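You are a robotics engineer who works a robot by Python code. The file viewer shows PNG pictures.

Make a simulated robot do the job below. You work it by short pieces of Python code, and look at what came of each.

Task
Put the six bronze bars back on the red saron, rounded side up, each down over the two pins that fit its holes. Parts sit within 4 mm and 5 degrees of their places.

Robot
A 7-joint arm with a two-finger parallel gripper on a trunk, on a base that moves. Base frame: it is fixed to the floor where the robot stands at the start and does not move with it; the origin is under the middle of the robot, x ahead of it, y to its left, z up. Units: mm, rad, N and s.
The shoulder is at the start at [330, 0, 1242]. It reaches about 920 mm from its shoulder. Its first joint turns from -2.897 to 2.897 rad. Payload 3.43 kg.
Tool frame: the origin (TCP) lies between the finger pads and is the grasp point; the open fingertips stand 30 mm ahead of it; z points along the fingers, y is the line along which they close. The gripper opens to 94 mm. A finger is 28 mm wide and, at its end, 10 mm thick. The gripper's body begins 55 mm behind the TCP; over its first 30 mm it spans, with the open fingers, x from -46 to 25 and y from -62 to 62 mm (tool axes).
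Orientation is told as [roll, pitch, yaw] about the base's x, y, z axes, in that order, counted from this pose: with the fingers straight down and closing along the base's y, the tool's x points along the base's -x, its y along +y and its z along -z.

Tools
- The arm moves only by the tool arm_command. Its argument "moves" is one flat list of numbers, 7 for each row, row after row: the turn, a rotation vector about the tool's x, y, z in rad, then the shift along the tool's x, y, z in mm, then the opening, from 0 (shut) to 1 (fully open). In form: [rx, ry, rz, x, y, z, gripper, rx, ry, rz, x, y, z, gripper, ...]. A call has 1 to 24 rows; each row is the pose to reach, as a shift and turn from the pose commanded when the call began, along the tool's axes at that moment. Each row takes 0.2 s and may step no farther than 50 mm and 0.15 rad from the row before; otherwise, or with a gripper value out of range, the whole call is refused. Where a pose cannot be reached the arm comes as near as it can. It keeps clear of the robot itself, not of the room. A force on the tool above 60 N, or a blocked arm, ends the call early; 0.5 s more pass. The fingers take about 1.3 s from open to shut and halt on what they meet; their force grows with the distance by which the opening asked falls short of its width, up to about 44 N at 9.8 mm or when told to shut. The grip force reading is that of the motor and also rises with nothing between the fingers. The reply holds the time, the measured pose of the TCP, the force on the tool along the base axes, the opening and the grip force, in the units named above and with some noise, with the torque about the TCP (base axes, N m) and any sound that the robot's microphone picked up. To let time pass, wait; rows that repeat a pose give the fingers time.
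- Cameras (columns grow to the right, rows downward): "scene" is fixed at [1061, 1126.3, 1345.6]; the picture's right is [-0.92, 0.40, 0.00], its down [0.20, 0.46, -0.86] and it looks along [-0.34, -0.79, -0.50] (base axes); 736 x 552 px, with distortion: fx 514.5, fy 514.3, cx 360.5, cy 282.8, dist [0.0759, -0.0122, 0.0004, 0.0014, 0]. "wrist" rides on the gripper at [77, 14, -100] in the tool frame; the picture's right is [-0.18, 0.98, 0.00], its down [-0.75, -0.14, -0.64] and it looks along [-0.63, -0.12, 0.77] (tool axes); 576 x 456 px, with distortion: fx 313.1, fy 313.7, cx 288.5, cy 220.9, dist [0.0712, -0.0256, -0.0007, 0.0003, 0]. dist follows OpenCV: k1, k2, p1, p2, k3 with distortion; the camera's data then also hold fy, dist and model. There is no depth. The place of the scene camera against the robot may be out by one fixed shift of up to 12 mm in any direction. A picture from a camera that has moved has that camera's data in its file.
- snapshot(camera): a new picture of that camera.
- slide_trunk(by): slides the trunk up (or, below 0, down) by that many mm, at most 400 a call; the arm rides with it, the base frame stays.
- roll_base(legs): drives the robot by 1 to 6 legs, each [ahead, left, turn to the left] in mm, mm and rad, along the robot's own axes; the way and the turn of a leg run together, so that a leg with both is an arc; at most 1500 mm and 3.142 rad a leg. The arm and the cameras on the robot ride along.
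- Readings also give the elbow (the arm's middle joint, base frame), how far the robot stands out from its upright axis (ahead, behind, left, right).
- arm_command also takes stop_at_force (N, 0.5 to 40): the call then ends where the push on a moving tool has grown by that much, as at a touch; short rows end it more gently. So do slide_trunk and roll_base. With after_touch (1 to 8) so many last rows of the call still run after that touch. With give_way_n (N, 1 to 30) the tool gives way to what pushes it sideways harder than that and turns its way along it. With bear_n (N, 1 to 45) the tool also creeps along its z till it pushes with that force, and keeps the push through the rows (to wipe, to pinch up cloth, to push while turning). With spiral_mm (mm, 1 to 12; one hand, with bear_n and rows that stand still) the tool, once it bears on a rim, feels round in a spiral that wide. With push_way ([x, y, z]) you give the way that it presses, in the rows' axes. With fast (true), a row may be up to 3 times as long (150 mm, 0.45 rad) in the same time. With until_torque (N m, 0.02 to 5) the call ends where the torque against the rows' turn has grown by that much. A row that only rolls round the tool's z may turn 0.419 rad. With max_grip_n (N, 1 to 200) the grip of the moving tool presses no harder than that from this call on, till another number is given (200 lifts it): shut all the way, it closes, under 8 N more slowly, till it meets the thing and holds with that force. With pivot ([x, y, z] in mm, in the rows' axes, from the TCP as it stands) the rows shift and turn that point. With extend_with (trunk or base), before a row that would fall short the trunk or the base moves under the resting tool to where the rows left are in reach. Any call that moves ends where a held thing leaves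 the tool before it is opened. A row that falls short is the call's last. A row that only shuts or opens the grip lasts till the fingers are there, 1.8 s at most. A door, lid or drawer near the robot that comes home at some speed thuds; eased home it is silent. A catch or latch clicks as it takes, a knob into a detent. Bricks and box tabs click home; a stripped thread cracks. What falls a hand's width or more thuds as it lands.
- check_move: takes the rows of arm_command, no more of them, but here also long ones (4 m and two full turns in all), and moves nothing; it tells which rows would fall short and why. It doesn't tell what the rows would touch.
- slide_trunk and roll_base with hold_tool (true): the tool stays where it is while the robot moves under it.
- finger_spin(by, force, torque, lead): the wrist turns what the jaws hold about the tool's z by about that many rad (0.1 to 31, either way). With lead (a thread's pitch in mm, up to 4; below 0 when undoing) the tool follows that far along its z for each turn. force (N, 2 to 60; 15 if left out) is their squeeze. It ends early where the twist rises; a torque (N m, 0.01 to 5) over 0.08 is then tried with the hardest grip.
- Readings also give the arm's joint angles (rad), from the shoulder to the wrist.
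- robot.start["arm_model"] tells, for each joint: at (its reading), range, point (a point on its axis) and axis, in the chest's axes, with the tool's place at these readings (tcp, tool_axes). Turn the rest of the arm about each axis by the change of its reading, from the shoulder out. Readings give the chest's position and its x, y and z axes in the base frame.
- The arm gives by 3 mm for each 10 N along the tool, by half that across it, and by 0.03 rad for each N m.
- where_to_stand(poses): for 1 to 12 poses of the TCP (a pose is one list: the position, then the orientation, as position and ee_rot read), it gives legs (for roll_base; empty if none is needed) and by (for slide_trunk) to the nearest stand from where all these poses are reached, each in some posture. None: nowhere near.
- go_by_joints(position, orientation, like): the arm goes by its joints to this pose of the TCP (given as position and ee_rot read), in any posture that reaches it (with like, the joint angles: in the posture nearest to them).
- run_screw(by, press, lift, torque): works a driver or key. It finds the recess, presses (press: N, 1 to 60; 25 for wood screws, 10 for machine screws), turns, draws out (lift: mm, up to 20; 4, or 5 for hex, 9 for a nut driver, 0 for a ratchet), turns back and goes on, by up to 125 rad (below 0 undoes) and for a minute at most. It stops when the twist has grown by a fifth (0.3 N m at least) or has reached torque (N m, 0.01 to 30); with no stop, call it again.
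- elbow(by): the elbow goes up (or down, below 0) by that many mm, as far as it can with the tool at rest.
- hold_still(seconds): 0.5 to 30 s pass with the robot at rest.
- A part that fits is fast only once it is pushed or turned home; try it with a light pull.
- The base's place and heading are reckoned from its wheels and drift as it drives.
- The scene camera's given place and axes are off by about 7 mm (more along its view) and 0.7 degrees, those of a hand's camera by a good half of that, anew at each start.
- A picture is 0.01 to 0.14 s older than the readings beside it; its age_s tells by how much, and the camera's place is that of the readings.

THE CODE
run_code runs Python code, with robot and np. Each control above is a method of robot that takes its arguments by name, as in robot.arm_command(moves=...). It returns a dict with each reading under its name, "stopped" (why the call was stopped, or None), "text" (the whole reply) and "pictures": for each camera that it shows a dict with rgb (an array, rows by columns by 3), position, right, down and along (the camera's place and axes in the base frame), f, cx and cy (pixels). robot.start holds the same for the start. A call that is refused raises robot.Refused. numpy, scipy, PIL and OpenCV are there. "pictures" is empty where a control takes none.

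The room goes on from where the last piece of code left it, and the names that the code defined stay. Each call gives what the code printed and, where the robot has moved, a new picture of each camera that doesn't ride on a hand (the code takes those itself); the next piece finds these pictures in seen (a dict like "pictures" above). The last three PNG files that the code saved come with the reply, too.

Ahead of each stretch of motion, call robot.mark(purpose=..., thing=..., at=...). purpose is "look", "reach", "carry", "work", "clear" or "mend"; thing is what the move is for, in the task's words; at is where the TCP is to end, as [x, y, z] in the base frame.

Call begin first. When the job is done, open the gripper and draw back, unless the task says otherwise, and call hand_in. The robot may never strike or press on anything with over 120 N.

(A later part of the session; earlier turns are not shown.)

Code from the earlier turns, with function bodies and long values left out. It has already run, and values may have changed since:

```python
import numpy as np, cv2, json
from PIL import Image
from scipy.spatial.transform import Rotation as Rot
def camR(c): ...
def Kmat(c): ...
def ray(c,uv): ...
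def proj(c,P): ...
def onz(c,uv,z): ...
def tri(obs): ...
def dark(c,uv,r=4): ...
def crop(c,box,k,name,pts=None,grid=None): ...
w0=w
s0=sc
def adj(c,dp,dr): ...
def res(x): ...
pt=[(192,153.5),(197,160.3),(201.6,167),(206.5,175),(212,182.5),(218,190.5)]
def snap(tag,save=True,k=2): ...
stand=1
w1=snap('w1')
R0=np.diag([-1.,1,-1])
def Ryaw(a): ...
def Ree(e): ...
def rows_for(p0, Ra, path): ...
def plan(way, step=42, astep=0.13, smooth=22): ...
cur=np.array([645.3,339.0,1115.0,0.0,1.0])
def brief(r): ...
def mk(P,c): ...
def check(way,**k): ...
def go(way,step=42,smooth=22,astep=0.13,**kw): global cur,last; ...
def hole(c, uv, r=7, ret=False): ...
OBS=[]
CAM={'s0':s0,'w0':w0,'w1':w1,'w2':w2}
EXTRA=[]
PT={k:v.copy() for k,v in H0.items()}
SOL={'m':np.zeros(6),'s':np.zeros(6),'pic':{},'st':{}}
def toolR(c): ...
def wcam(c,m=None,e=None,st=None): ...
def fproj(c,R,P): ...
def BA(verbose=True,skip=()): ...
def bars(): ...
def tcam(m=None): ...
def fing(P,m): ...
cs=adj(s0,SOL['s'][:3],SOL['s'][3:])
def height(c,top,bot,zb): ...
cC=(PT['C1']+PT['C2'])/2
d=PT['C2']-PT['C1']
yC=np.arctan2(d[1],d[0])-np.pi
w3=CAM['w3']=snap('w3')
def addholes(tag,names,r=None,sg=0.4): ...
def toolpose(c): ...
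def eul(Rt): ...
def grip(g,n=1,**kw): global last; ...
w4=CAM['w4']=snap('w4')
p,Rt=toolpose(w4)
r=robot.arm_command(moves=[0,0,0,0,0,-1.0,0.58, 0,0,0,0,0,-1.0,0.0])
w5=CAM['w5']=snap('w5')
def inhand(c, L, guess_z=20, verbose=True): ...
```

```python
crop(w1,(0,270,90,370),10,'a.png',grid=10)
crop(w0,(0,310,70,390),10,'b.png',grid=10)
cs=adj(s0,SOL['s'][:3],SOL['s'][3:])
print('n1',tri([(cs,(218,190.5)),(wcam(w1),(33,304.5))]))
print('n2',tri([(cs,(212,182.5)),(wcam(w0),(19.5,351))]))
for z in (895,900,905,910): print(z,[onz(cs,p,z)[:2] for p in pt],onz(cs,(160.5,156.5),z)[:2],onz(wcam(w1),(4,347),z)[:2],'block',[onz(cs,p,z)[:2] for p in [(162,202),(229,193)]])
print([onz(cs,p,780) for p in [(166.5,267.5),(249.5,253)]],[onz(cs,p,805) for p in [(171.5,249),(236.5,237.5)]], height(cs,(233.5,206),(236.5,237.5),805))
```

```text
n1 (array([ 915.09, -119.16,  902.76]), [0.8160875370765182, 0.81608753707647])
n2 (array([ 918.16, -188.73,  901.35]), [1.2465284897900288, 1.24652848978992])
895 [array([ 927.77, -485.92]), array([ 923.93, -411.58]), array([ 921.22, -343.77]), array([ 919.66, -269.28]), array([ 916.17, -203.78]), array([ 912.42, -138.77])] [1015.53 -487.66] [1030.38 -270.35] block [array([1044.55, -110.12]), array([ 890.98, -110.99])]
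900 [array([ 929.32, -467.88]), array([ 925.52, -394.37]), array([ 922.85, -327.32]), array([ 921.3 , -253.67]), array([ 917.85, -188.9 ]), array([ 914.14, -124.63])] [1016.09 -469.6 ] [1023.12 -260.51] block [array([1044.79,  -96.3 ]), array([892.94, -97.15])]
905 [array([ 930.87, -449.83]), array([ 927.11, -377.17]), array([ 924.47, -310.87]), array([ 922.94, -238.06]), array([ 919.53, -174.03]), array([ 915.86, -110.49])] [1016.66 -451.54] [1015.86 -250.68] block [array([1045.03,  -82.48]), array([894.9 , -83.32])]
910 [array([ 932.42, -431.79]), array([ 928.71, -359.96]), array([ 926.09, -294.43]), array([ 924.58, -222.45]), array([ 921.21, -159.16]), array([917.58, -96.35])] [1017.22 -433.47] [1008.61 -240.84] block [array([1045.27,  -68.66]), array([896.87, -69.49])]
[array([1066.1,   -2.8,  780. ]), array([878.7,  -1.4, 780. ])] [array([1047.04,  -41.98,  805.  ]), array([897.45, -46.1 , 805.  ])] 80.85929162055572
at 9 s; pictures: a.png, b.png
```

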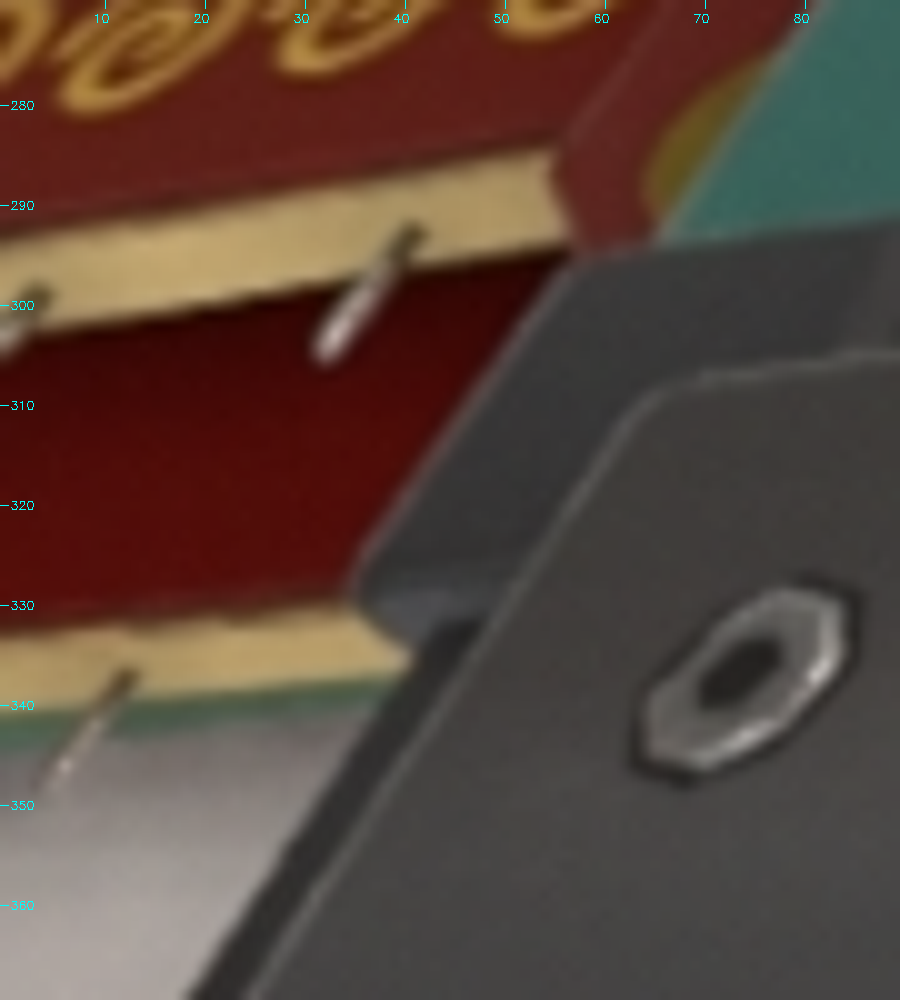

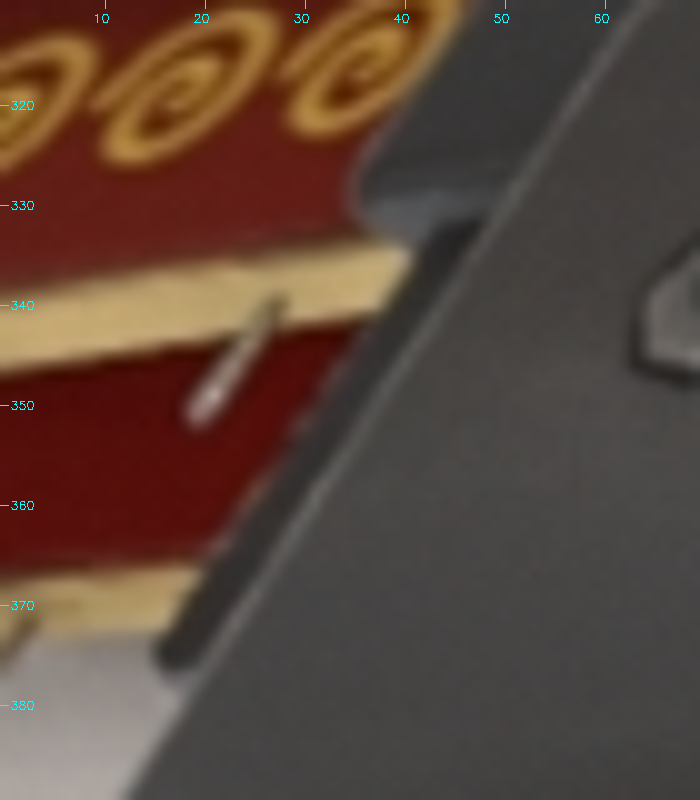

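```python
for i in range(6):
    L=112-5*i; PT[f'n{i+1}']=np.array([971.5-L/2,-119-68*i,902.]); PT[f'f{i+1}']=np.array([971.5+L/2,-119-68*i,902.])
def view(pose,names):
    tc=tcam(); Rt=Ryaw(pose[3]); return {n:fproj(tc,tc['RR'],(PT[n]-pose[:3])@Rt)[0].round() for n in names}
for pose in ([995,-45,990,-np.pi],[985,-50,1000,-np.pi],[990,-70,960,-np.pi],[975,-85,955,-np.pi],[971.5,-119,940,-np.pi],[971.5,-119,950,-np.pi],[940,30,1000,-2.6],[900,100,1000,-2.3]):
    print(pose,view(np.array(pose),['n1','f1','n2','f2','n3','f3']))
check([[655,299,880,yC,0],[740,240,980,-1.9,0],[900,80,1000,-2.4,0]])
```

```text
[995, -45, 990, -3.141592653589793] {'n1': array([402., 208.]), 'f1': array([414.,  37.]), 'n2': array([504., 191.]), 'f2': array([561.,   9.]), 'n3': array([618., 171.]), 'f3': array([711., -13.])}
[985, -50, 1000, -3.141592653589793] {'n1': array([392., 191.]), 'f1': array([399.,  13.]), 'n2': array([492., 172.]), 'f2': array([544., -15.]), 'n3': array([605., 152.]), 'f3': array([692., -38.])}
[990, -70, 960, -3.141592653589793] {'n1': array([376., 235.]), 'f1': array([376.,  50.]), 'n2': array([487., 218.]), 'f2': array([545.,  19.]), 'n3': array([615., 198.]), 'f3': array([722.,  -7.])}
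[975, -85, 955, -3.141592653589793] {'n1': array([354., 226.]), 'f1': array([341.,  20.]), 'n2': array([469., 207.]), 'f2': array([523., -16.]), 'n3': array([603., 185.]), 'f3': array([714., -44.])}
[971.5, -119, 940, -3.141592653589793] {'n1': array([301., 246.]), 'f1': array([254.,  36.]), 'n2': array([418., 227.]), 'f2': array([443.,   0.]), 'n3': array([554., 206.]), 'f3': array([658., -38.])}
[971.5, -119, 950, -3.141592653589793] {'n1': array([301., 235.]), 'f1': array([256.,  31.]), 'n2': array([413., 216.]), 'f2': array([434.,  -3.]), 'n3': array([542., 195.]), 'f3': array([635., -40.])}
[940, 30, 1000, -2.6] {'n1': array([452., 211.]), 'f1': array([590.,  61.]), 'n2': array([525., 231.]), 'f2': array([669., 107.]), 'n3': array([592., 250.]), 'f3': array([733., 147.])}
[900, 100, 1000, -2.3] {'n1': array([496., 253.]), 'f1': array([656., 161.]), 'n2': array([539., 283.]), 'f2': array([684., 212.]), 'n3': array([577., 309.]), 'f3': array([706., 252.])}
13 rows
every row is in reach
at 9 s; pictures: scene
```

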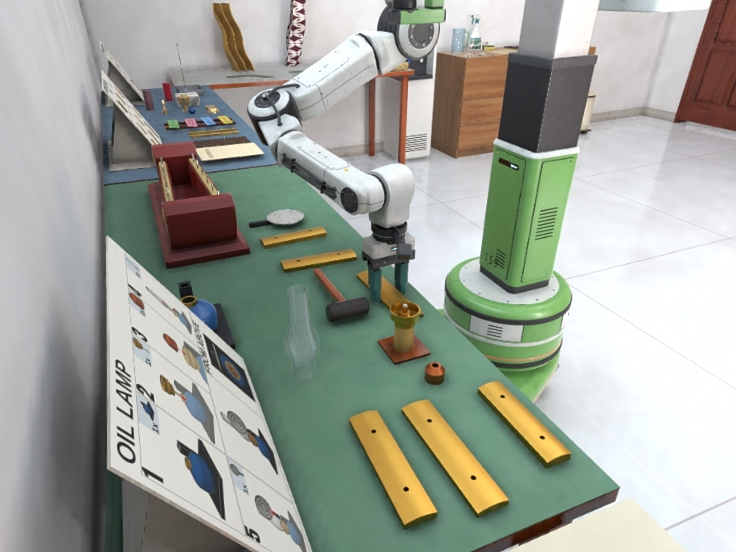

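```python
robot.mark(purpose='carry',thing='longest bronze bar',at=[971.5,-119,912])
r=go([[655,298,880,yC,0],[760,190,975,-2.0,0],[992,-40,990,-np.pi,0]])
w6=CAM['w6']=snap('w6');inhand(w6,112)
```

```text
time_s: 13.7; position: [990.9, -38.9, 990.4]; ee_rot: [-0.001, -0.004, -3.141]; wrist_force: [0.0, 0.5, -8.8]; wrist_torque: [0.0, -0.02, 0.0]; opening: 47.9; gripper_force: 43.5; joint angles: [0.719, 1.447, -1.532, 1.389, -1.698, 1.587, 0.665]; elbow: [750.9, -262.5, 1196.0]; joints allow a turn about the tool's z of: [2.269, -3.665]; trunk travel left (down, up): [-436.0, 174.0]; robot x, y, heading: [117.4, -50.8, -0.001]; stands out: [978.0, 449.0, 336.0, 328.0]; chest position: [448.2, -49.1, 1239.5]; chest axes: [[1.0, -0.0004, -0.0005], [0.0004, 1.0, 0.0], [0.0005, 0.0, 1.0]]
cmd [992.   -40.   990.    -3.14   0.  ] stopped None
px [250.26  46.87] [301.69 266.86] tool [55.64 -0.04 21.45] [-56.36  -0.22  21.45]
at 14 s; pictures: scene, w6.png
```

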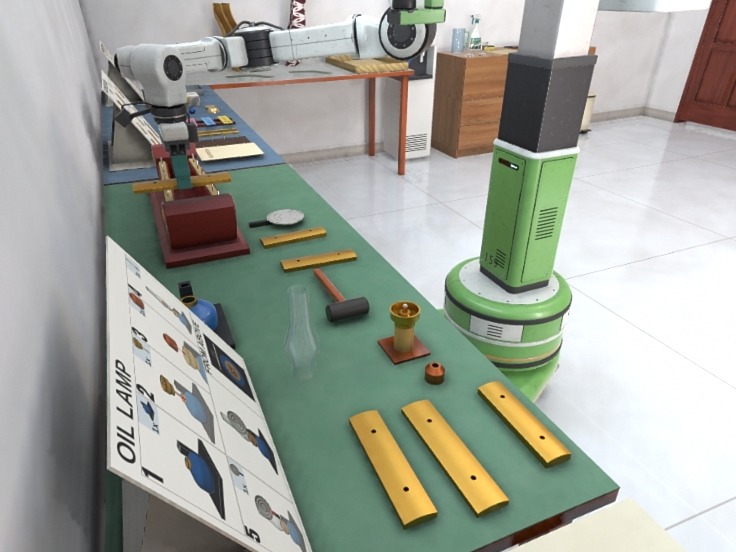

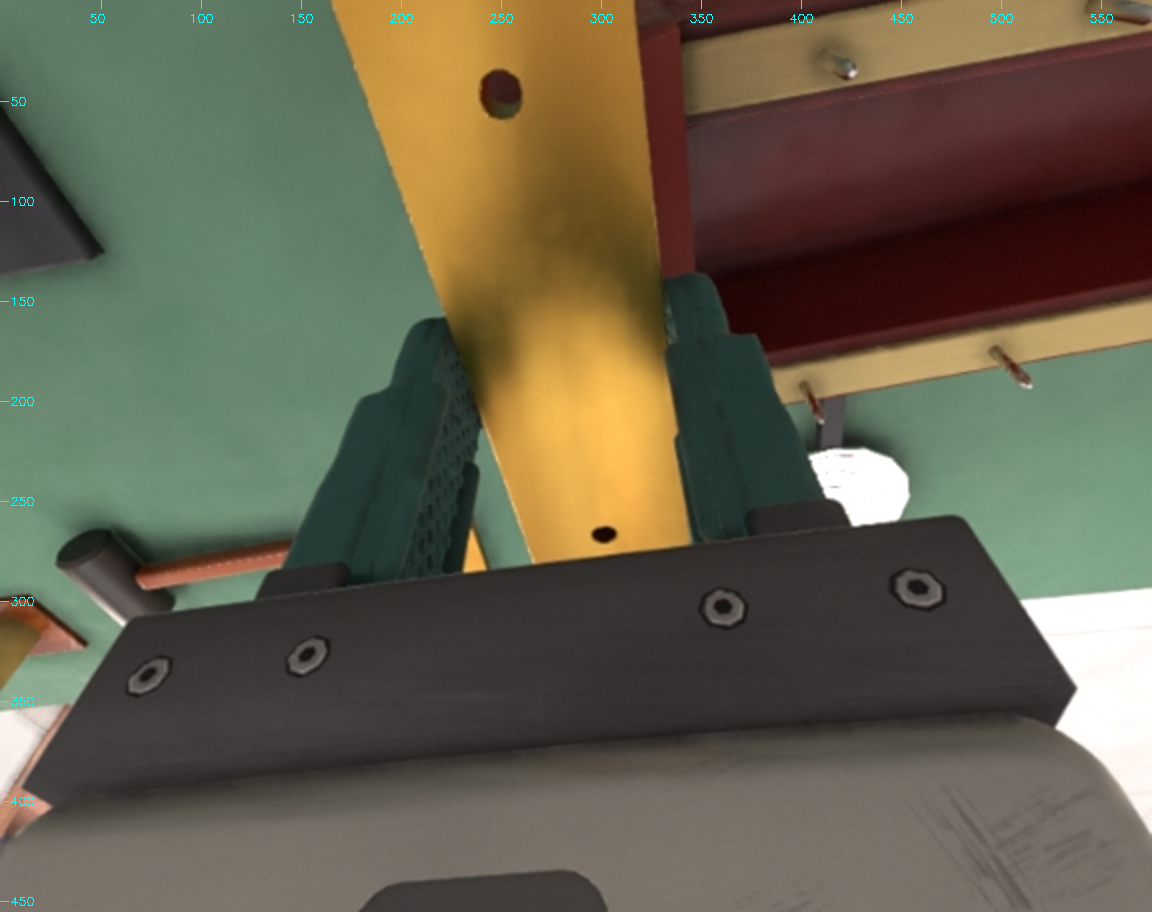

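```python
def mont(items,name,half=18,k=12,cols=3):
    tiles=[]
    for c,ctr,pts,lab in items:
        u,v=int(round(ctr[0])),int(round(ctr[1])); box=(u-half,v-half,u+half,v+half)
        crop(c,box,k,'_t.bmp',pts=pts,grid=5); a=np.array(Image.open('_t.bmp')); cv2.putText(a,lab,(a.shape[1]-110,a.shape[0]-10),0,0.6,(255,255,255),1); a[-2:]=255;a[:,-2:]=255; tiles.append(a)
    while len(tiles)%cols: tiles.append(np.zeros_like(tiles[0]))
    Image.fromarray(np.vstack([np.hstack(tiles[i:i+cols]) for i in range(0,len(tiles),cols)])).save(name)
mont([(w6,(420,32),None,'f1'),(w6,(405,200),None,'n1'),(w6,(505,183),None,'n2'),(w6,(558,12),None,'f2')],'a.png',k=14,cols=2)
```

```text
at 14 s; pictures: a.png
```

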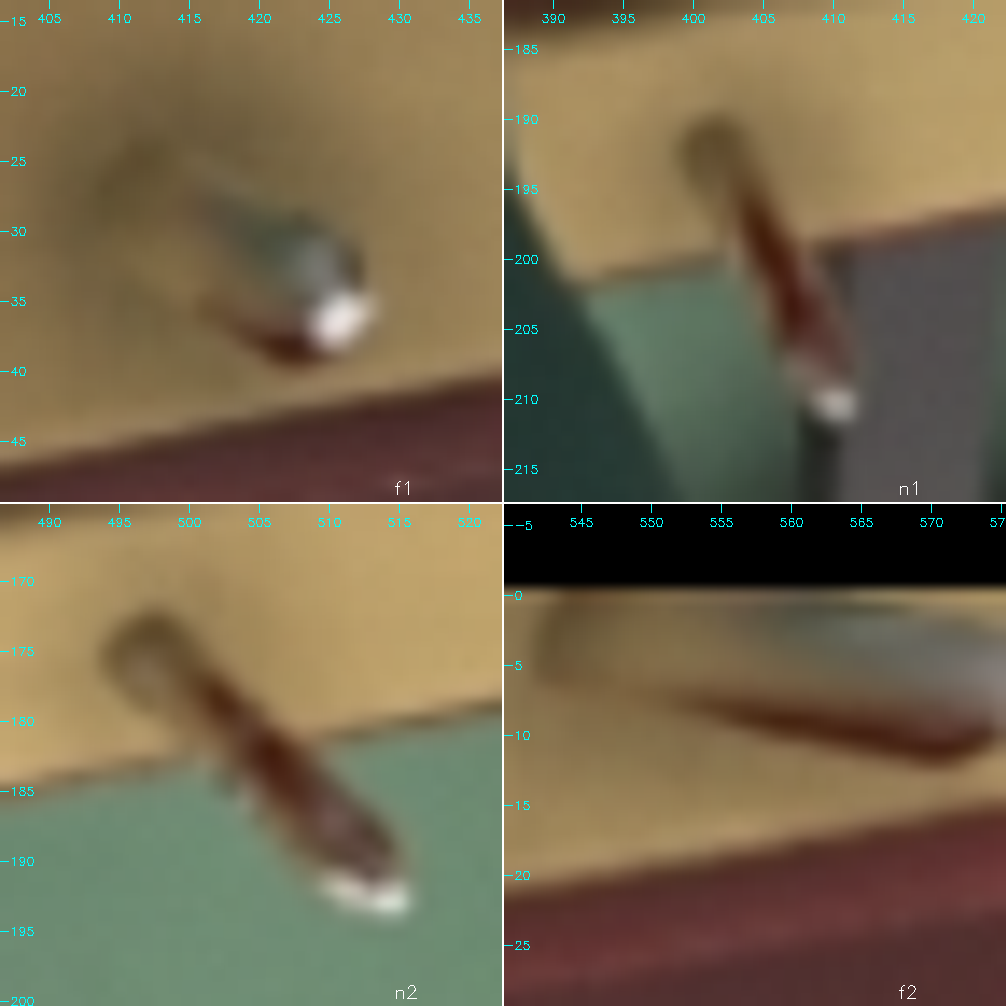

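```python
for i in range(1,7):
    for a in 'nf': PT[f'{a}{i}b']=PT[f'{a}{i}']-[0,0,20]
def add(tag,d,sg=0.6):
    for n,u in d.items(): OBS.append((tag,n,np.array(u,float),sg))
add('w6',{'f1':(422.7,33.8),'n1':(409.0,208.3),'n1b':(401.8,192.6),'n2':(512,190),'n2b':(497.3,175.7)})
add('w6',{'f1b':(413.3,28.3),'f2':(570,5.8),'f2b':(548,1.5)},1.2)
add('w1',{'n1':(32.5,304.5),'n1b':(40.8,293.2),'n2b':(3.5,299.2),'f3':(4.6,347.3),'f3b':(12.2,337.5)},0.7)
add('w0',{'n2':(19.5,350.7),'n2b':(27.2,340)},0.7)
add('s0',{f'n{6-i}':(p[0],p[1]+0.7) for i,p in enumerate(pt)},1.0); add('s0',{'f6':(160.5,157.2)},1.0)
def pincon(P,m):
    r=[]
    for n in P:
        if n[0] in 'nf':
            if n[-1]=='b':
                r.append((P[n][2]-P['n1b'][2])/0.1)
                if n[:-1] in P: r+=list((P[n][:2]-P[n[:-1]][:2])/0.1)
            else: r.append((P[n][2]-P['n1'][2])/1.5)
    for i in range(1,7):
        if f'n{i}' in P and f'f{i}' in P: r.append((P[f'n{i}'][2]-P[f'f{i}'][2])/0.1)
    return np.array(r)
EXTRA.append(pincon)
def pins():
    for i in range(1,7):
        d=PT[f'f{i}']-PT[f'n{i}'];print(i,(PT[f'f{i}']+PT[f'n{i}'])/2,round(np.linalg.norm(d),1),round(np.degrees(np.arctan2(d[1],d[0])),2))
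BA();pins()
```

```text
cost 18.7 mount [-0.37  2.39  0.4 ] [-0.14  0.17 -0.08] sd [0.52 0.35 0.58] [0.1  0.14 0.12] scene [ 1.5  -6.59 -5.57] [-0.03 -0.36  0.23] st {0: array([-0.02, -0.26, -0.  ])}
A1 [710.7  -47.89 790.38] [1.08 1.69 1.52]
A2 [802.46 -42.75 790.38] [1.27 1.62 1.52]
B1 [690.11 102.58 790.69] [0.82 1.17 1.48]
B2 [789.64 100.52 790.73] [1.05 1.21 1.48]
C1 [657.64 243.77 789.16] [0.47 0.8  1.17]
C2 [650.89 355.03 789.17] [0.49 0.48 1.19]
D1 [841.93 639.64 788.81] [1.29 1.19 1.47]
D2 [843.66 741.64 788.79] [1.58 1.47 1.47]
E1 [758.91 651.83 788.08] [1.16 1.12 1.43]
E2 [756.54 759.09 788.05] [1.5  1.48 1.44]
F1 [634.13 653.97 790.87] [1.22 1.19 1.5 ]
F2 [633.02 741.15 790.87] [1.91 1.78 1.52]
f1 [1025.77 -114.93  903.2 ] [0.84 0.89 1.2 ]
f1b [1025.75 -114.95  883.59] [0.84 0.89 1.22]
f2 [1023.6  -182.64  902.68] [0.97 1.2  1.19]
f2b [1023.6  -182.66  883.59] [0.97 1.2  1.22]
f3 [1019.52 -250.69  903.14] [2.3  2.32 1.45]
f3b [1019.52 -250.69  883.58] [2.3  2.32 1.22]
f6 [1015.81 -456.33  903.21] [ 3.57 12.85  1.59]
n1 [ 913.6  -115.88  903.21] [1.08 0.8  1.19]
n1b [ 913.6  -115.88  883.58] [1.08 0.8  1.22]
n2 [ 916.3  -183.77  902.69] [1.16 1.   1.19]
n2b [ 916.29 -183.76  883.57] [1.16 1.   1.22]
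n3 [ 921.69 -241.53  903.14] [3.31 9.64 1.45]
n4 [ 923.3 -314.3  903.2] [ 3.5  11.28  1.91]
n5 [ 926.  -380.8  903.2] [ 3.65 12.16  1.91]
n6 [ 929.82 -453.62  903.21] [ 3.81 12.64  1.59]
s0  {'A1': [-0.1, 0.4], 'A2': [0.1, 0.3], 'B1': [0.2, -0.2], 'B2': [-0.8, 0.5], 'C1': [0.5, -0.6], 'D1': [0.2, 0.2], 'D2': [0.2, -0.1], 'E1': [-0.0, 0.1], 'E2': [-0.1, -0.2], 'F1': [-0.3, 0.3], 'F2': [-0.0, 0.0], 'n6': [-0.0, -0.0], 'n5': [-0.0, -0.0], 'n4': [-0.0, -0.0], 'n3': [-0.0, -0.0], 'n2': [0.4, -0.7], 'n1': [0.2, -0.4], 'f6': [-0.0, -0.0]}
w0 [-0.   -0.01  0.54  0.   -0.02 -0.  ] {'A1': [-0.1, -0.1], 'A2': [-0.0, -0.0], 'B1': [-0.0, 0.1], 'C1': [0.1, 0.1], 'C2': [-0.1, 0.1], 'D2': [0.0, 0.1], 'E1': [0.1, -0.0], 'E2': [0.1, 0.0], 'F1': [-0.0, -0.1], 'n2': [0.4, -0.4], 'n2b': [-0.4, 0.5]}
w1 [-0.11 -0.22 -0.81  0.    0.03  0.  ] {'C1': [0.0, -0.0], 'C2': [-0.2, -0.0], 'B1': [0.0, -0.0], 'B2': [-0.0, -0.3], 'A1': [0.0, 0.0], 'A2': [-0.0, 0.1], 'E1': [-0.1, -0.0], 'D1': [-0.1, 0.0], 'n1': [0.6, -0.9], 'n1b': [0.1, 0.2], 'n2b': [-0.1, 0.4], 'f3': [0.1, 0.1], 'f3b': [-0.1, -0.1]}
w2 [-0.93  0.46 -0.29  0.02  0.02 -0.01] {'C1': [-0.2, -0.1], 'C2': [-0.0, 0.0]}
w3 [ 0.1   0.3   0.36 -0.   -0.   -0.  ] {'C1': [-0.0, 0.1], 'C2': [0.0, -0.1]}
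w4 [ 0.94 -0.21  0.12 -0.   -0.01  0.02] {'C1': [0.2, 0.0], 'C2': [-0.0, 0.0]}
w6 [-0.01 -0.28  0.12 -0.   -0.    0.  ] {'f1': [0.4, 0.3], 'n1': [0.2, -0.2], 'n1b': [-0.0, 0.2], 'n2': [-0.3, 0.1], 'n2b': [0.2, -0.1], 'f1b': [-1.7, -1.2], 'f2': [1.2, 0.3], 'f2b': [-1.3, -0.2]}
1 [ 969.68 -115.41  903.21] 112.2 0.48
2 [ 969.95 -183.21  902.69] 107.3 0.61
3 [ 970.61 -246.11  903.14] 98.3 -5.35
4 [ 971.65 -318.65  902.6 ] 97.1 -5.14
5 [ 971.75 -385.9   902.6 ] 92.1 -6.36
6 [ 972.82 -454.97  903.21] 86.0 -1.8
at 14 s; pictures: none, as the robot has not moved
```

```python
c=wcam(w6)
print('rail end',onz(c,(341,21),883),onz(c,(343,57),883),'block top edge',[onz(c,(342,40),z) for z in(895,905,915)])
def target(i,A,B):
    # tool pose (x,y,yaw) that sets the holes A (tool +x), B (tool -x) over pins f_i, n_i
    d=PT[f'f{i}']-PT[f'n{i}']; mid=(PT[f'f{i}']+PT[f'n{i}'])/2
    e=Ryaw(-np.pi)@(A-B); yaw=-np.pi+np.arctan2(d[1],d[0])-np.arctan2(e[1],e[0])
    p=mid-Ryaw(yaw)@((A+B)/2); return p[0],p[1],yaw
A,B=inhand(w6,112);tx,ty,tyaw=target(1,A,B);print(tx,ty,tyaw)
r=go([[tx+4,ty+14,958,tyaw,0],[tx,ty,942,tyaw,0]],step=25,smooth=8)
w7=CAM['w7']=snap('w7');p,Rt=toolpose(w7);print(p,eul(Rt)*57.3)
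def pmont(tag,names,name='a.png',half=20,k=12,cols=2):
    c=wcam(CAM[tag]);it=[]
    for n in names:
        U=fproj(c,c['RR'],np.array([PT[n],PT[n+'b']]));print(n,U[0],U[1]);it.append((CAM[tag],U.mean(0),U,n))
    mont(it,name,half=half,k=k,cols=cols)
PT['n3']=2*PT['n2']-PT['n1'];PT['n3b']=2*PT['n2b']-PT['n1b']
pmont('w7',['f1','f2','n2','n3'])
```

```text
rail end [1035.99  -77.11  883.  ] [1018.27  -77.11  883.  ] block top edge [array([1029.44,  -75.71,  895.  ]), array([1031.52,  -74.56,  905.  ]), array([1033.6 ,  -73.42,  915.  ])]
px [250.26  46.87] [301.69 266.86] tool [55.66 -0.18 21.44] [-56.34  -0.15  21.44]
970.0177330407543 -115.56658950101087 -3.133467275622432
time_s: 15.2; position: [971.4, -113.6, 940.9]; ee_rot: [-0.001, 0.0, -3.132]; wrist_force: [0.0, 0.3, -8.8]; wrist_torque: [-0.01, 0.01, 0.03]; opening: 47.9; gripper_force: 43.6; joint angles: [0.897, 1.386, -1.602, 1.438, -1.749, 1.515, 0.538]; elbow: [704.0, -311.5, 1171.1]; joints allow a turn about the tool's z of: [2.618, -3.491]; trunk travel left (down, up): [-436.0, 174.0]; robot x, y, heading: [117.4, -50.8, -0.001]; stands out: [957.0, 449.0, 336.0, 336.0]; chest position: [448.2, -49.2, 1239.5]; chest axes: [[1.0, -0.0003, -0.0005], [0.0003, 1.0, 0.0], [0.0005, 0.0, 1.0]]
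cmd [ 970.02 -115.57  942.     -3.13    0.  ] stopped None
[ 970.52 -116.07  940.09] [  -0.     -0.07 -179.36]
f1 [253.34  38.88] [257.2  29.2]
f2 [441.22   5.39] [423.74  -0.67]
n2 [416.06 230.14] [406.28 209.78]
n3 [550.06 209.41] [529.16 189.84]
at 15 s; pictures: scene, w7.png, a.png
```

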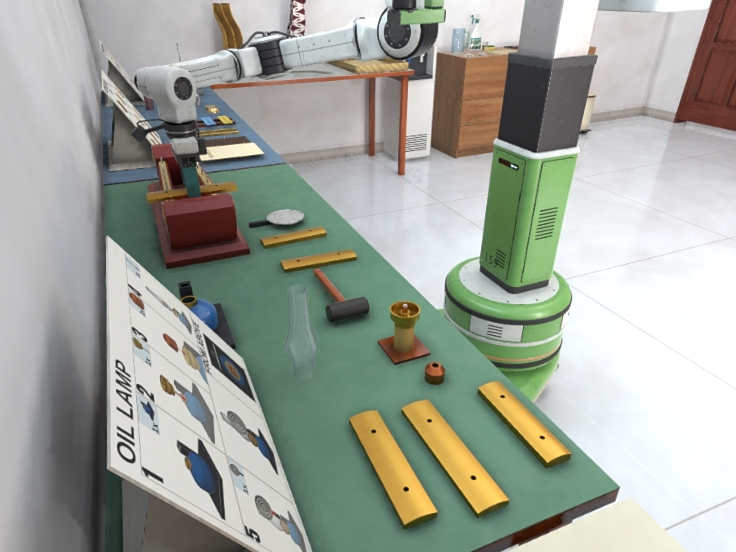

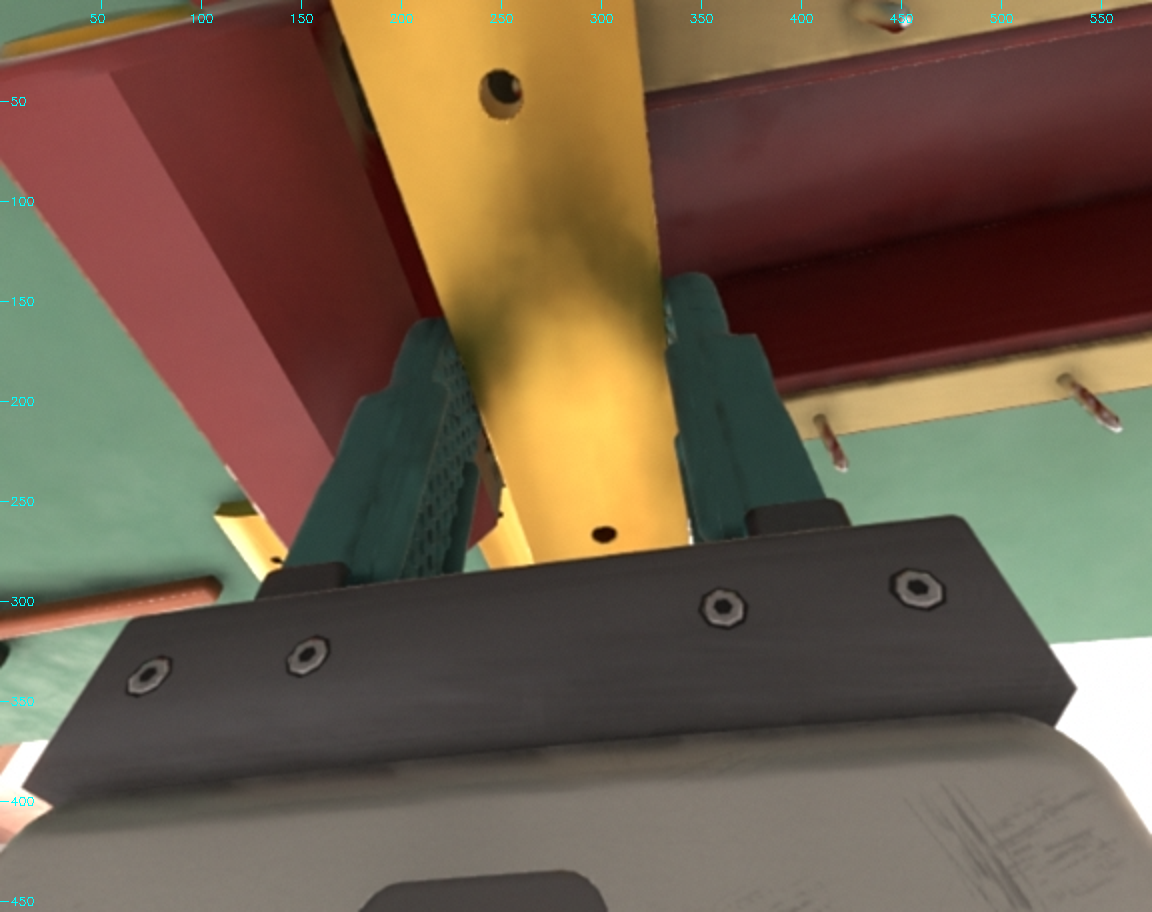

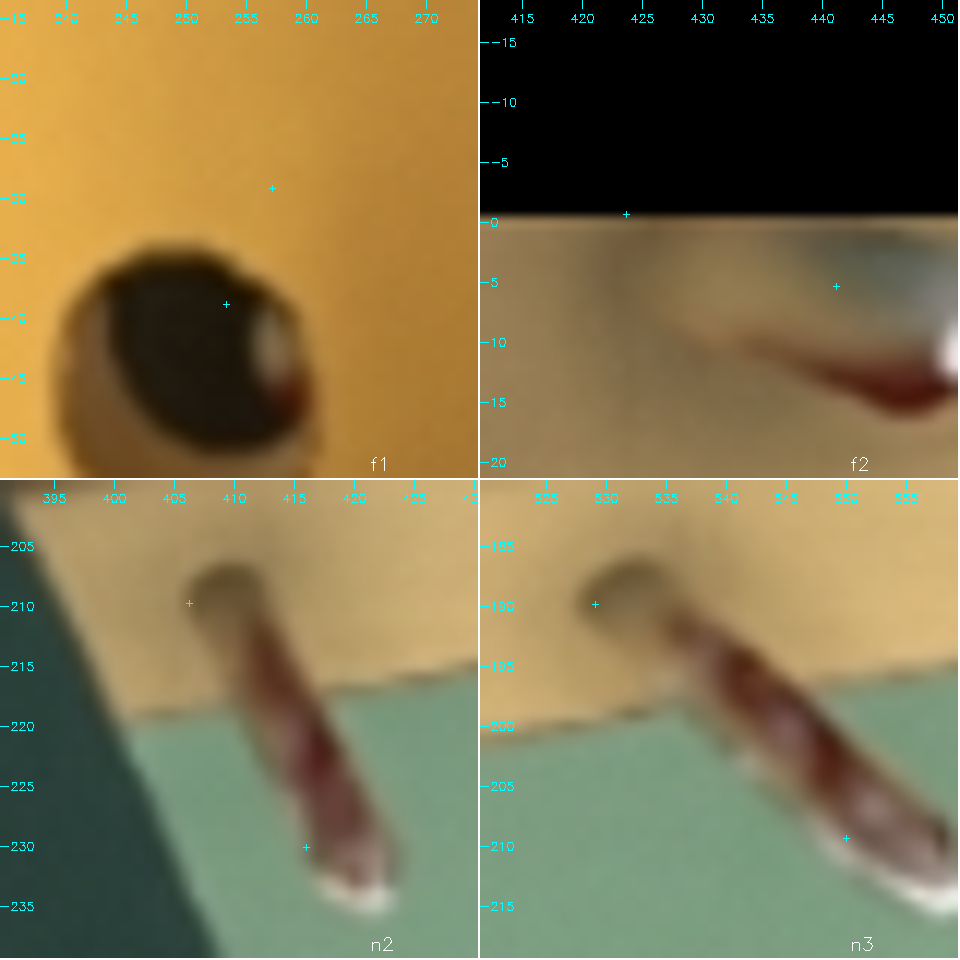

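```python
add('w7',{'n2':(419.9,231.3),'n2b':(409.5,209.7),'n3':(556,211.3),'n3b':(532.3,189.7),'f2':(446.5,7.8)})
add('w7',{'f1':(262,41.5)},1.2)
addholes('w7',['B2'],r=4);OBS.pop()
# average the camera's noisy place with the TCP reading
TCPR={'w0':[527.8,388.2,1115.2],'w1':[644.8,339,1115.2],'w2':[656.8,298.4,888.4],'w3':[654,299,822.1],'w4':[655.3,299.4,810.3],'w5':[654.9,300,811.3],'w6':[990.9,-38.9,990.4],'w7':[971.4,-113.6,940.9]}
for t,p in TCPR.items():
    c=CAM[t];c.setdefault('rawpos',c['position'].copy());print(t,(c['rawpos']-p)@toolR(c),eul(toolR(c))*57.3)
def rel(tag,i,A,B):
    p,Rt=toolpose(CAM[tag]); hA=p+Rt@(A+[0,0,10]);hB=p+Rt@(B+[0,0,10]); eA=PT[f'f{i}']-hA;eB=PT[f'n{i}']-hB
    dy=(eA[1]-eB[1])/np.linalg.norm(A-B)
    print('tool',p,eul(Rt)*57.3,'pin-hole far',eA,'near',eB,'dyaw deg',round(dy*57.3,2)); return (eA+eB)/2,dy
BA();pins();rel('w7',1,A,B)
```

```text
B2 pred [132.68 277.68] got [139.53 280.99] [4.97 9.4 ]
w0 [ 78.21  13.87 -97.78] [0.01 0.01 0.03]
w1 [ 76.08  14.11 -99.09] [ 0.03 -0.07 -0.02]
w2 [  76.32   16.12 -100.92] [ -0.23  -0.04 -86.34]
w3 [ 76.96  15.58 -98.19] [ -0.41  -0.21 -86.34]
w4 [ 77.13  13.32 -98.63] [ -0.1    0.15 -86.9 ]
w5 [ 76.07  16.14 -98.97] [ -0.13   0.05 -86.73]
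w6 [ 78.75  12.13 -98.37] [   0.01   -0.2  -179.93]
w7 [ 76.1   16.76 -98.79] [  -0.     -0.07 -179.36]
cost 24.9 mount [-0.45  2.46  0.3 ] [-0.16  0.21  0.03] sd [0.51 0.34 0.57] [0.1  0.14 0.11] scene [ 2.37 -6.99 -5.84] [-0.07 -0.44  0.1 ] st {0: array([ 0.  ,  0.  , -0.01])}
A1 [709.62 -48.02 790.19] [0.98 1.63 1.46]
A2 [801.37 -43.04 790.19] [1.18 1.55 1.47]
B1 [689.4  102.46 790.5 ] [0.77 1.13 1.43]
B2 [788.91 100.2  790.54] [1.01 1.16 1.44]
C1 [657.35 243.64 788.91] [0.45 0.78 1.14]
C2 [650.82 355.06 788.91] [0.48 0.48 1.16]
D1 [842.55 639.33 788.6 ] [1.24 1.17 1.44]
D2 [844.55 741.39 788.58] [1.52 1.44 1.44]
E1 [759.59 651.78 787.83] [1.1  1.11 1.41]
E2 [757.52 759.13 787.8 ] [1.43 1.46 1.42]
F1 [634.85 654.3  790.52] [1.17 1.18 1.48]
F2 [634.05 741.51 790.52] [1.84 1.77 1.5 ]
f1 [1025.03 -116.4   902.44] [0.64 0.63 1.05]
f1b [1025.02 -116.42  882.65] [0.65 0.64 1.09]
f2 [1022.9  -183.97  902.25] [0.7  0.81 1.04]
f2b [1022.9  -183.99  882.65] [0.7  0.82 1.09]
f3 [1018.08 -251.59  902.98] [2.15 2.09 1.09]
f3b [1018.08 -251.59  882.64] [2.15 2.09 1.09]
f6 [1013.6  -462.41  902.47] [ 3.41 12.55  1.49]
n1 [ 912.52 -116.91  902.46] [0.94 0.62 1.05]
n1b [ 912.53 -116.91  882.64] [0.94 0.62 1.09]
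n2 [ 915.24 -185.01  902.26] [0.98 0.71 1.04]
n2b [ 915.24 -185.    882.62] [0.98 0.71 1.09]
n3 [ 918.19 -253.22  902.99] [1.2  1.12 1.09]
n3b [ 918.19 -253.2   882.63] [1.2  1.11 1.09]
n4 [ 921.17 -318.87  902.47] [ 3.37 11.09  1.83]
n5 [ 923.72 -385.71  902.47] [ 3.52 11.96  1.83]
n6 [ 927.37 -459.01  902.47] [ 3.66 12.4   1.49]
s0  {'A1': [-0.1, 0.4], 'A2': [0.2, 0.4], 'B1': [0.2, -0.2], 'B2': [-0.7, 0.5], 'C1': [0.4, -0.7], 'D1': [0.1, 0.2], 'D2': [0.1, -0.1], 'E1': [-0.0, 0.0], 'E2': [-0.1, -0.2], 'F1': [-0.3, 0.3], 'F2': [0.0, -0.0], 'n6': [-0.0, 0.0], 'n5': [-0.0, 0.0], 'n4': [-0.0, 0.0], 'n3': [0.1, -1.1], 'n2': [0.2, -0.5], 'n1': [0.2, -0.0], 'f6': [0.0, 0.0]}
w0 [ 0.    0.    0.59  0.   -0.02 -0.  ] {'A1': [-0.1, -0.1], 'A2': [-0.0, -0.0], 'B1': [-0.0, 0.1], 'C1': [0.0, 0.1], 'C2': [-0.1, 0.1], 'D2': [0.0, 0.1], 'E1': [0.1, -0.0], 'E2': [0.1, 0.0], 'F1': [-0.0, -0.1], 'n2': [0.3, -0.3], 'n2b': [-0.4, 0.4]}
w1 [-0.05 -0.31 -0.87  0.01  0.03 -0.01] {'C1': [0.0, 0.1], 'C2': [-0.1, 0.0], 'B1': [0.0, -0.0], 'B2': [-0.0, -0.3], 'A1': [0.0, 0.0], 'A2': [-0.0, 0.1], 'E1': [-0.1, -0.0], 'D1': [-0.1, 0.0], 'n1': [0.5, -1.0], 'n1b': [0.1, -0.0], 'n2b': [-0.1, 0.3], 'f3': [-0.1, 0.3], 'f3b': [0.1, -0.3]}
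w2 [-1.05  0.42 -0.28  0.01  0.02 -0.01] {'C1': [-0.2, -0.1], 'C2': [-0.1, 0.0]}
w3 [-0.01  0.32  0.3  -0.    0.   -0.01] {'C1': [-0.1, 0.1], 'C2': [0.0, -0.1]}
w4 [ 0.84 -0.18  0.05 -0.   -0.01  0.02] {'C1': [0.2, -0.0], 'C2': [-0.0, 0.0]}
w6 [-0.32 -1.13  0.13 -0.02  0.    0.01] {'f1': [0.8, 0.5], 'n1': [0.3, -0.2], 'n1b': [-0.0, 0.2], 'n2': [-0.1, 0.2], 'n2b': [0.0, -0.4], 'f1b': [-1.4, -1.0], 'f2': [1.1, 0.3], 'f2b': [-2.0, -0.3]}
w7 [ 0.57  0.93  0.12  0.01 -0.01 -0.  ] {'n2': [-0.1, -0.3], 'n2b': [0.1, 0.5], 'n3': [-0.3, -0.1], 'n3b': [0.3, 0.1], 'f2': [0.1, -0.0], 'f1': [-1.5, -0.2]}
1 [ 968.78 -116.65  902.45] 112.5 0.26
2 [ 969.07 -184.49  902.26] 107.7 0.56
3 [ 968.13 -252.4   902.99] 99.9 0.93
4 [ 970.59 -320.93  902.23] 98.9 -2.39
5 [ 970.61 -388.35  902.23] 93.9 -3.23
6 [ 970.48 -460.71  902.47] 86.3 -2.26
tool [ 971.11 -115.11  940.2 ] [  -0.02   -0.06 -179.36] pin-hole far [-1.7  -2.11 -6.27] near [-2.22 -1.31 -6.36] dyaw deg -0.41
at 15 s; pictures: none, as the robot has not moved
```

```python
MOFF=np.array([77,14.3,-99.6])
def snap(tag,save=True,k=2):
    r=robot.snapshot(camera='wrist'); c=r['pictures']['wrist']; c['tag']=tag;c['stand']=stand; c['rawpos']=c['position'].copy(); TCPR[tag]=last['position']; c['cmd']=cur.copy()
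    c['position']=(c['rawpos']+np.array(last['position'])+toolR(c)@MOFF)/2; CAM[tag]=c
    if save: crop(c,(0,0,576,330),k,tag+'.png',grid=50)
    return c
for t,p in TCPR.items():
    c=CAM[t];c['position']=(c['rawpos']+np.array(p)+toolR(c)@MOFF)/2
r=go([[cur[0]-1.9,cur[1]-1.9,939.5,cur[3]-np.radians(0.3),0]],step=8)
w8=snap('w8',False);rel('w8',1,A,B)
pmont('w8',['f1','f2','n2','n3'],half=22,k=11)
```

```text
time_s: 15.8; position: [968.9, -116.3, 938.9]; ee_rot: [0.001, 0.0, -3.141]; wrist_force: [-0.4, -0.8, -9.1]; wrist_torque: [0.03, -0.02, -0.01]; opening: 47.9; gripper_force: 44.2; joint angles: [0.902, 1.384, -1.606, 1.442, -1.751, 1.513, 0.546]; elbow: [700.1, -311.6, 1169.6]; joints allow a turn about the tool's z of: [2.618, -3.491]; trunk travel left (down, up): [-436.0, 174.0]; robot x, y, heading: [117.3, -50.8, -0.001]; stands out: [956.0, 449.0, 336.0, 337.0]; chest position: [448.2, -49.2, 1239.5]; chest axes: [[1.0, -0.0004, -0.0004], [0.0004, 1.0, 0.0001], [0.0004, -0.0001, 1.0]]
cmd [ 968.12 -117.47  939.5    -3.14    0.  ] stopped None
tool [ 969.2  -116.62  939.06] [  -0.08   -0.15 -179.88] pin-hole far [ 0.25 -0.13 -5.04] near [-0.26 -0.34 -5.32] dyaw deg 0.11
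f1 [253.86  36.99] [257.73  27.32]
f2 [443.28   0.61] [425.01  -5.18]
n2 [419.05 229.14] [408.77 208.17]
n3 [557.28 208.1 ] [533.7  186.55]
at 16 s; pictures: scene, a.png
```

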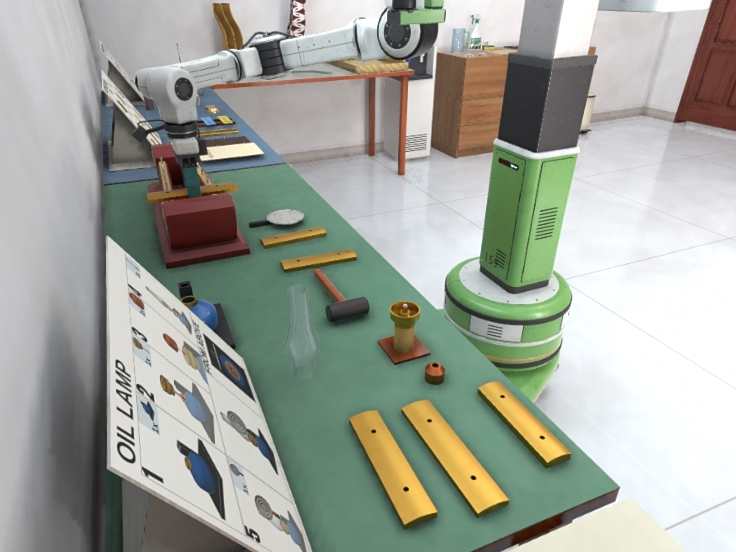

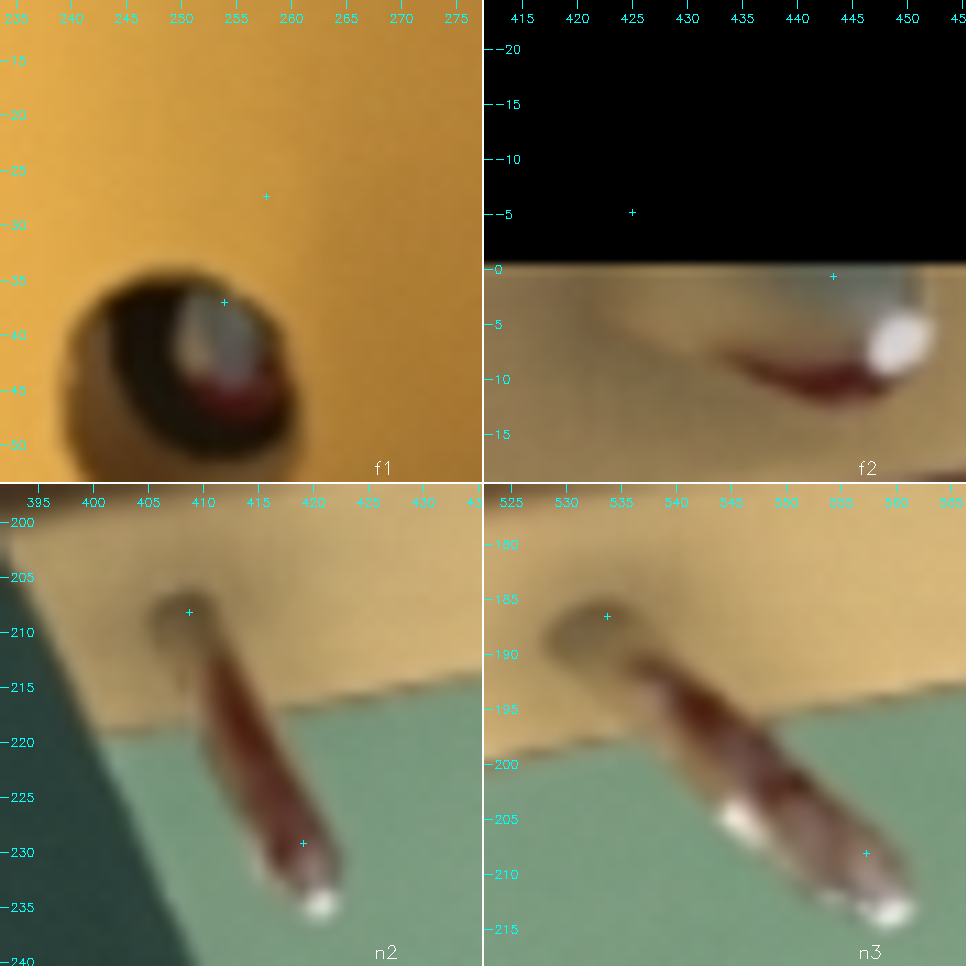

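```python
add('w8',{'n2':(418.9,231.5),'n2b':(408.3,209.5),'n3':(556.5,210.5),'n3b':(532.3,188.6),'f2':(443.7,3.7)})
add('w8',{'f1':(256,40)},0.8)
BA(False);pins();e,dy=rel('w8',1,A,B)
def lower(e,dy,zend,F=6,first=1.5):
    global cur,last
    c0=cur.copy();x,y,a=cur[0]+e[0],cur[1]+e[1],cur[3]+dy
    zs=list(np.linspace(cur[2]-first,zend,int(np.ceil((cur[2]-first-zend)/3))+1))
    P=np.array([[x,y,z,a,cur[4]] for z in zs])
    r=robot.arm_command(moves=mk(P,cur),stop_at_force=F);last=r;print(r['text'].replace('\n','; '))
    cur=P[-1].copy()
    if r['stopped']: cur[2]=r['position'][2]+0.3
    return r
r=lower(e,dy,912)
w9=snap('w9');inhand(w9,112);rel('w9',1,A,B)
```

```text
cost 22.1 mount [-0.54  2.5   0.39] [-0.13  0.22  0.02] sd [0.51 0.34 0.57] [0.09 0.14 0.1 ] scene [ 1.74 -6.66 -5.39] [-0.08 -0.45  0.12] st {0: array([-0.83, -0.07, -0.01])}
1 [ 968.44 -116.7   903.1 ] 112.1 0.19
2 [ 968.85 -184.06  903.17] 107.4 0.53
3 [ 967.92 -251.77  903.85] 99.8 0.73
4 [ 970.51 -320.94  902.56] 99.1 -2.38
5 [ 970.54 -388.4   902.56] 94.1 -3.18
6 [ 970.38 -460.88  903.12] 86.3 -2.27
tool [ 969.68 -116.43  939.17] [  -0.07   -0.15 -179.84] pin-hole far [-0.77 -0.47 -4.49] near [-0.88 -0.48 -4.76] dyaw deg 0.0
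time_s: 18.6; position: [969.7, -118.3, 916.6]; ee_rot: [-0.001, 0.002, -3.141]; wrist_force: [-1.8, 0.2, -7.8]; wrist_torque: [0.05, -0.11, 0.02]; opening: 47.9; gripper_force: 44.4; joint angles: [0.902, 1.354, -1.63, 1.426, -1.777, 1.478, 0.538]; elbow: [701.4, -308.1, 1159.8]; joints allow a turn about the tool's z of: [2.618, -3.491]; trunk travel left (down, up): [-436.0, 174.0]; robot x, y, heading: [117.3, -50.8, -0.001]; stands out: [955.0, 450.0, 336.0, 335.0]; chest position: [448.1, -49.2, 1239.5]; chest axes: [[1.0, -0.0003, -0.0004], [0.0003, 1.0, 0.0001], [0.0004, -0.0001, 1.0]]; stopped in row 10: the force on the tool changed by as much as was asked; the commanded pose now lies on the row's line, as far along as the tool got
px [252.23  42.02] [301.82 268.01] tool [57.23  1.2  19.21] [-54.77  -0.03  19.21]
tool [ 969.33 -117.98  915.97] [  -0.1    -0.01 -179.92] pin-hole far [-0.49  1.13 18.57] near [-0.61  0.98 18.57] dyaw deg 0.08
at 19 s; pictures: scene, w9.png
```

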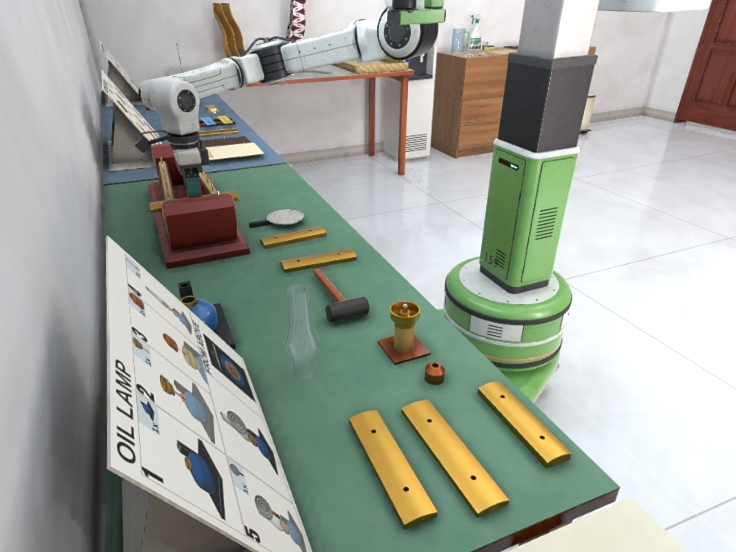

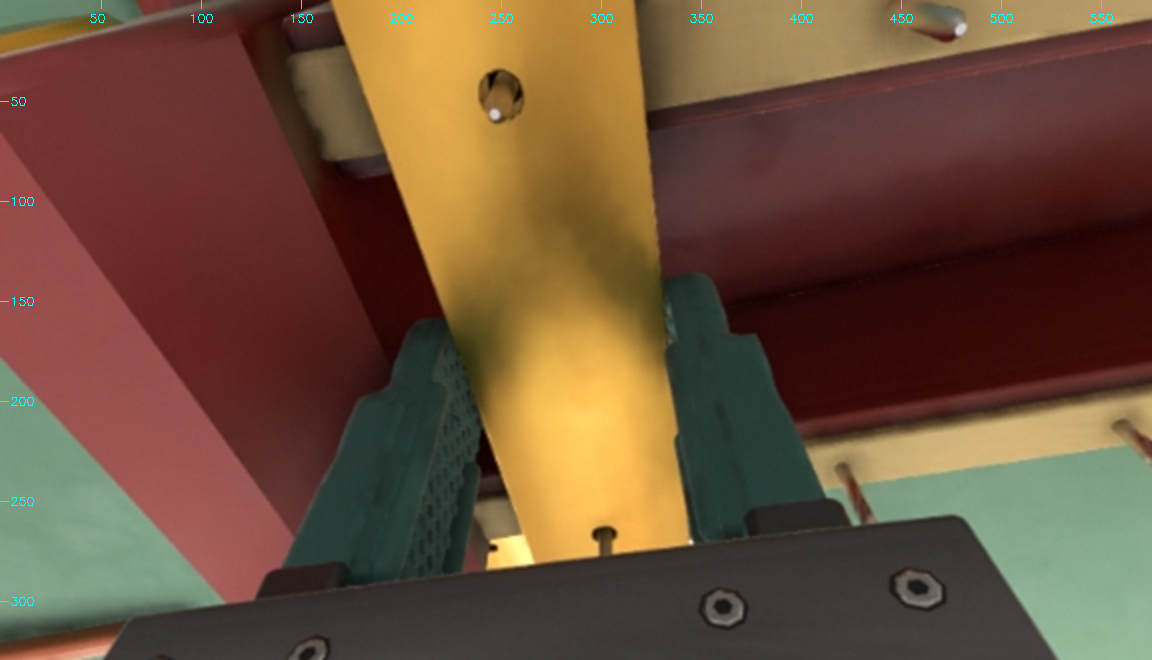

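```python
robot.mark(purpose='clear',thing='longest bronze bar',at=[float(cur[0]),float(cur[1]),960])
r=grip(54/94)
r=go([[cur[0],cur[1],962,cur[3],cur[4]]],step=30)
w10=snap('w10')
pmont('w10',['f1','n1','n2','n3'],half=22,k=11)
```

```text
time_s: 19.3; position: [966.4, -119.1, 915.8]; ee_rot: [-0.001, 0.002, -3.141]; wrist_force: [-0.3, -0.5, -0.5]; mean force: [0.45, 0.2, -1.47]; wrist_torque: [0.0, -0.01, -0.02]; opening: 53.8; gripper_force: 0.2; joint angles: [0.906, 1.353, -1.632, 1.429, -1.778, 1.478, 0.538]; elbow: [700.1, -311.4, 1158.3]; joints allow a turn about the tool's z of: [2.618, -3.491]; trunk travel left (down, up): [-436.0, 174.0]; robot x, y, heading: [117.4, -50.8, -0.001]; stands out: [954.0, 450.0, 336.0, 336.0]; chest position: [447.9, -49.2, 1239.6]; chest axes: [[1.0, -0.0004, -0.0002], [0.0004, 1.0, 0.0], [0.0002, 0.0, 1.0]]
time_s: 20.5; position: [967.0, -118.6, 961.5]; ee_rot: [-0.001, 0.002, -3.139]; wrist_force: [0.0, 0.2, 0.0]; wrist_torque: [0.01, 0.0, -0.01]; opening: 53.8; gripper_force: 0.0; joint angles: [0.911, 1.417, -1.59, 1.464, -1.723, 1.534, 0.555]; elbow: [700.2, -317.5, 1184.6]; joints allow a turn about the tool's z of: [2.443, -3.491]; trunk travel left (down, up): [-436.0, 174.0]; robot x, y, heading: [117.3, -50.8, -0.001]; stands out: [953.0, 450.0, 336.0, 340.0]; chest position: [447.9, -49.2, 1239.6]; chest axes: [[1.0, -0.0003, -0.0002], [0.0003, 1.0, 0.0001], [0.0002, -0.0001, 1.0]]
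cmd [ 967.29 -117.95  962.     -3.14    0.57] stopped None
f1 [252.13  23.63] [255.8   16.39]
n1 [296.49 224.02] [295.95 205.86]
n2 [403.63 205.68] [395.23 187.8 ]
n3 [528.04 184.9 ] [508.61 166.85]
at 21 s; pictures: scene, w10.png, a.png
```

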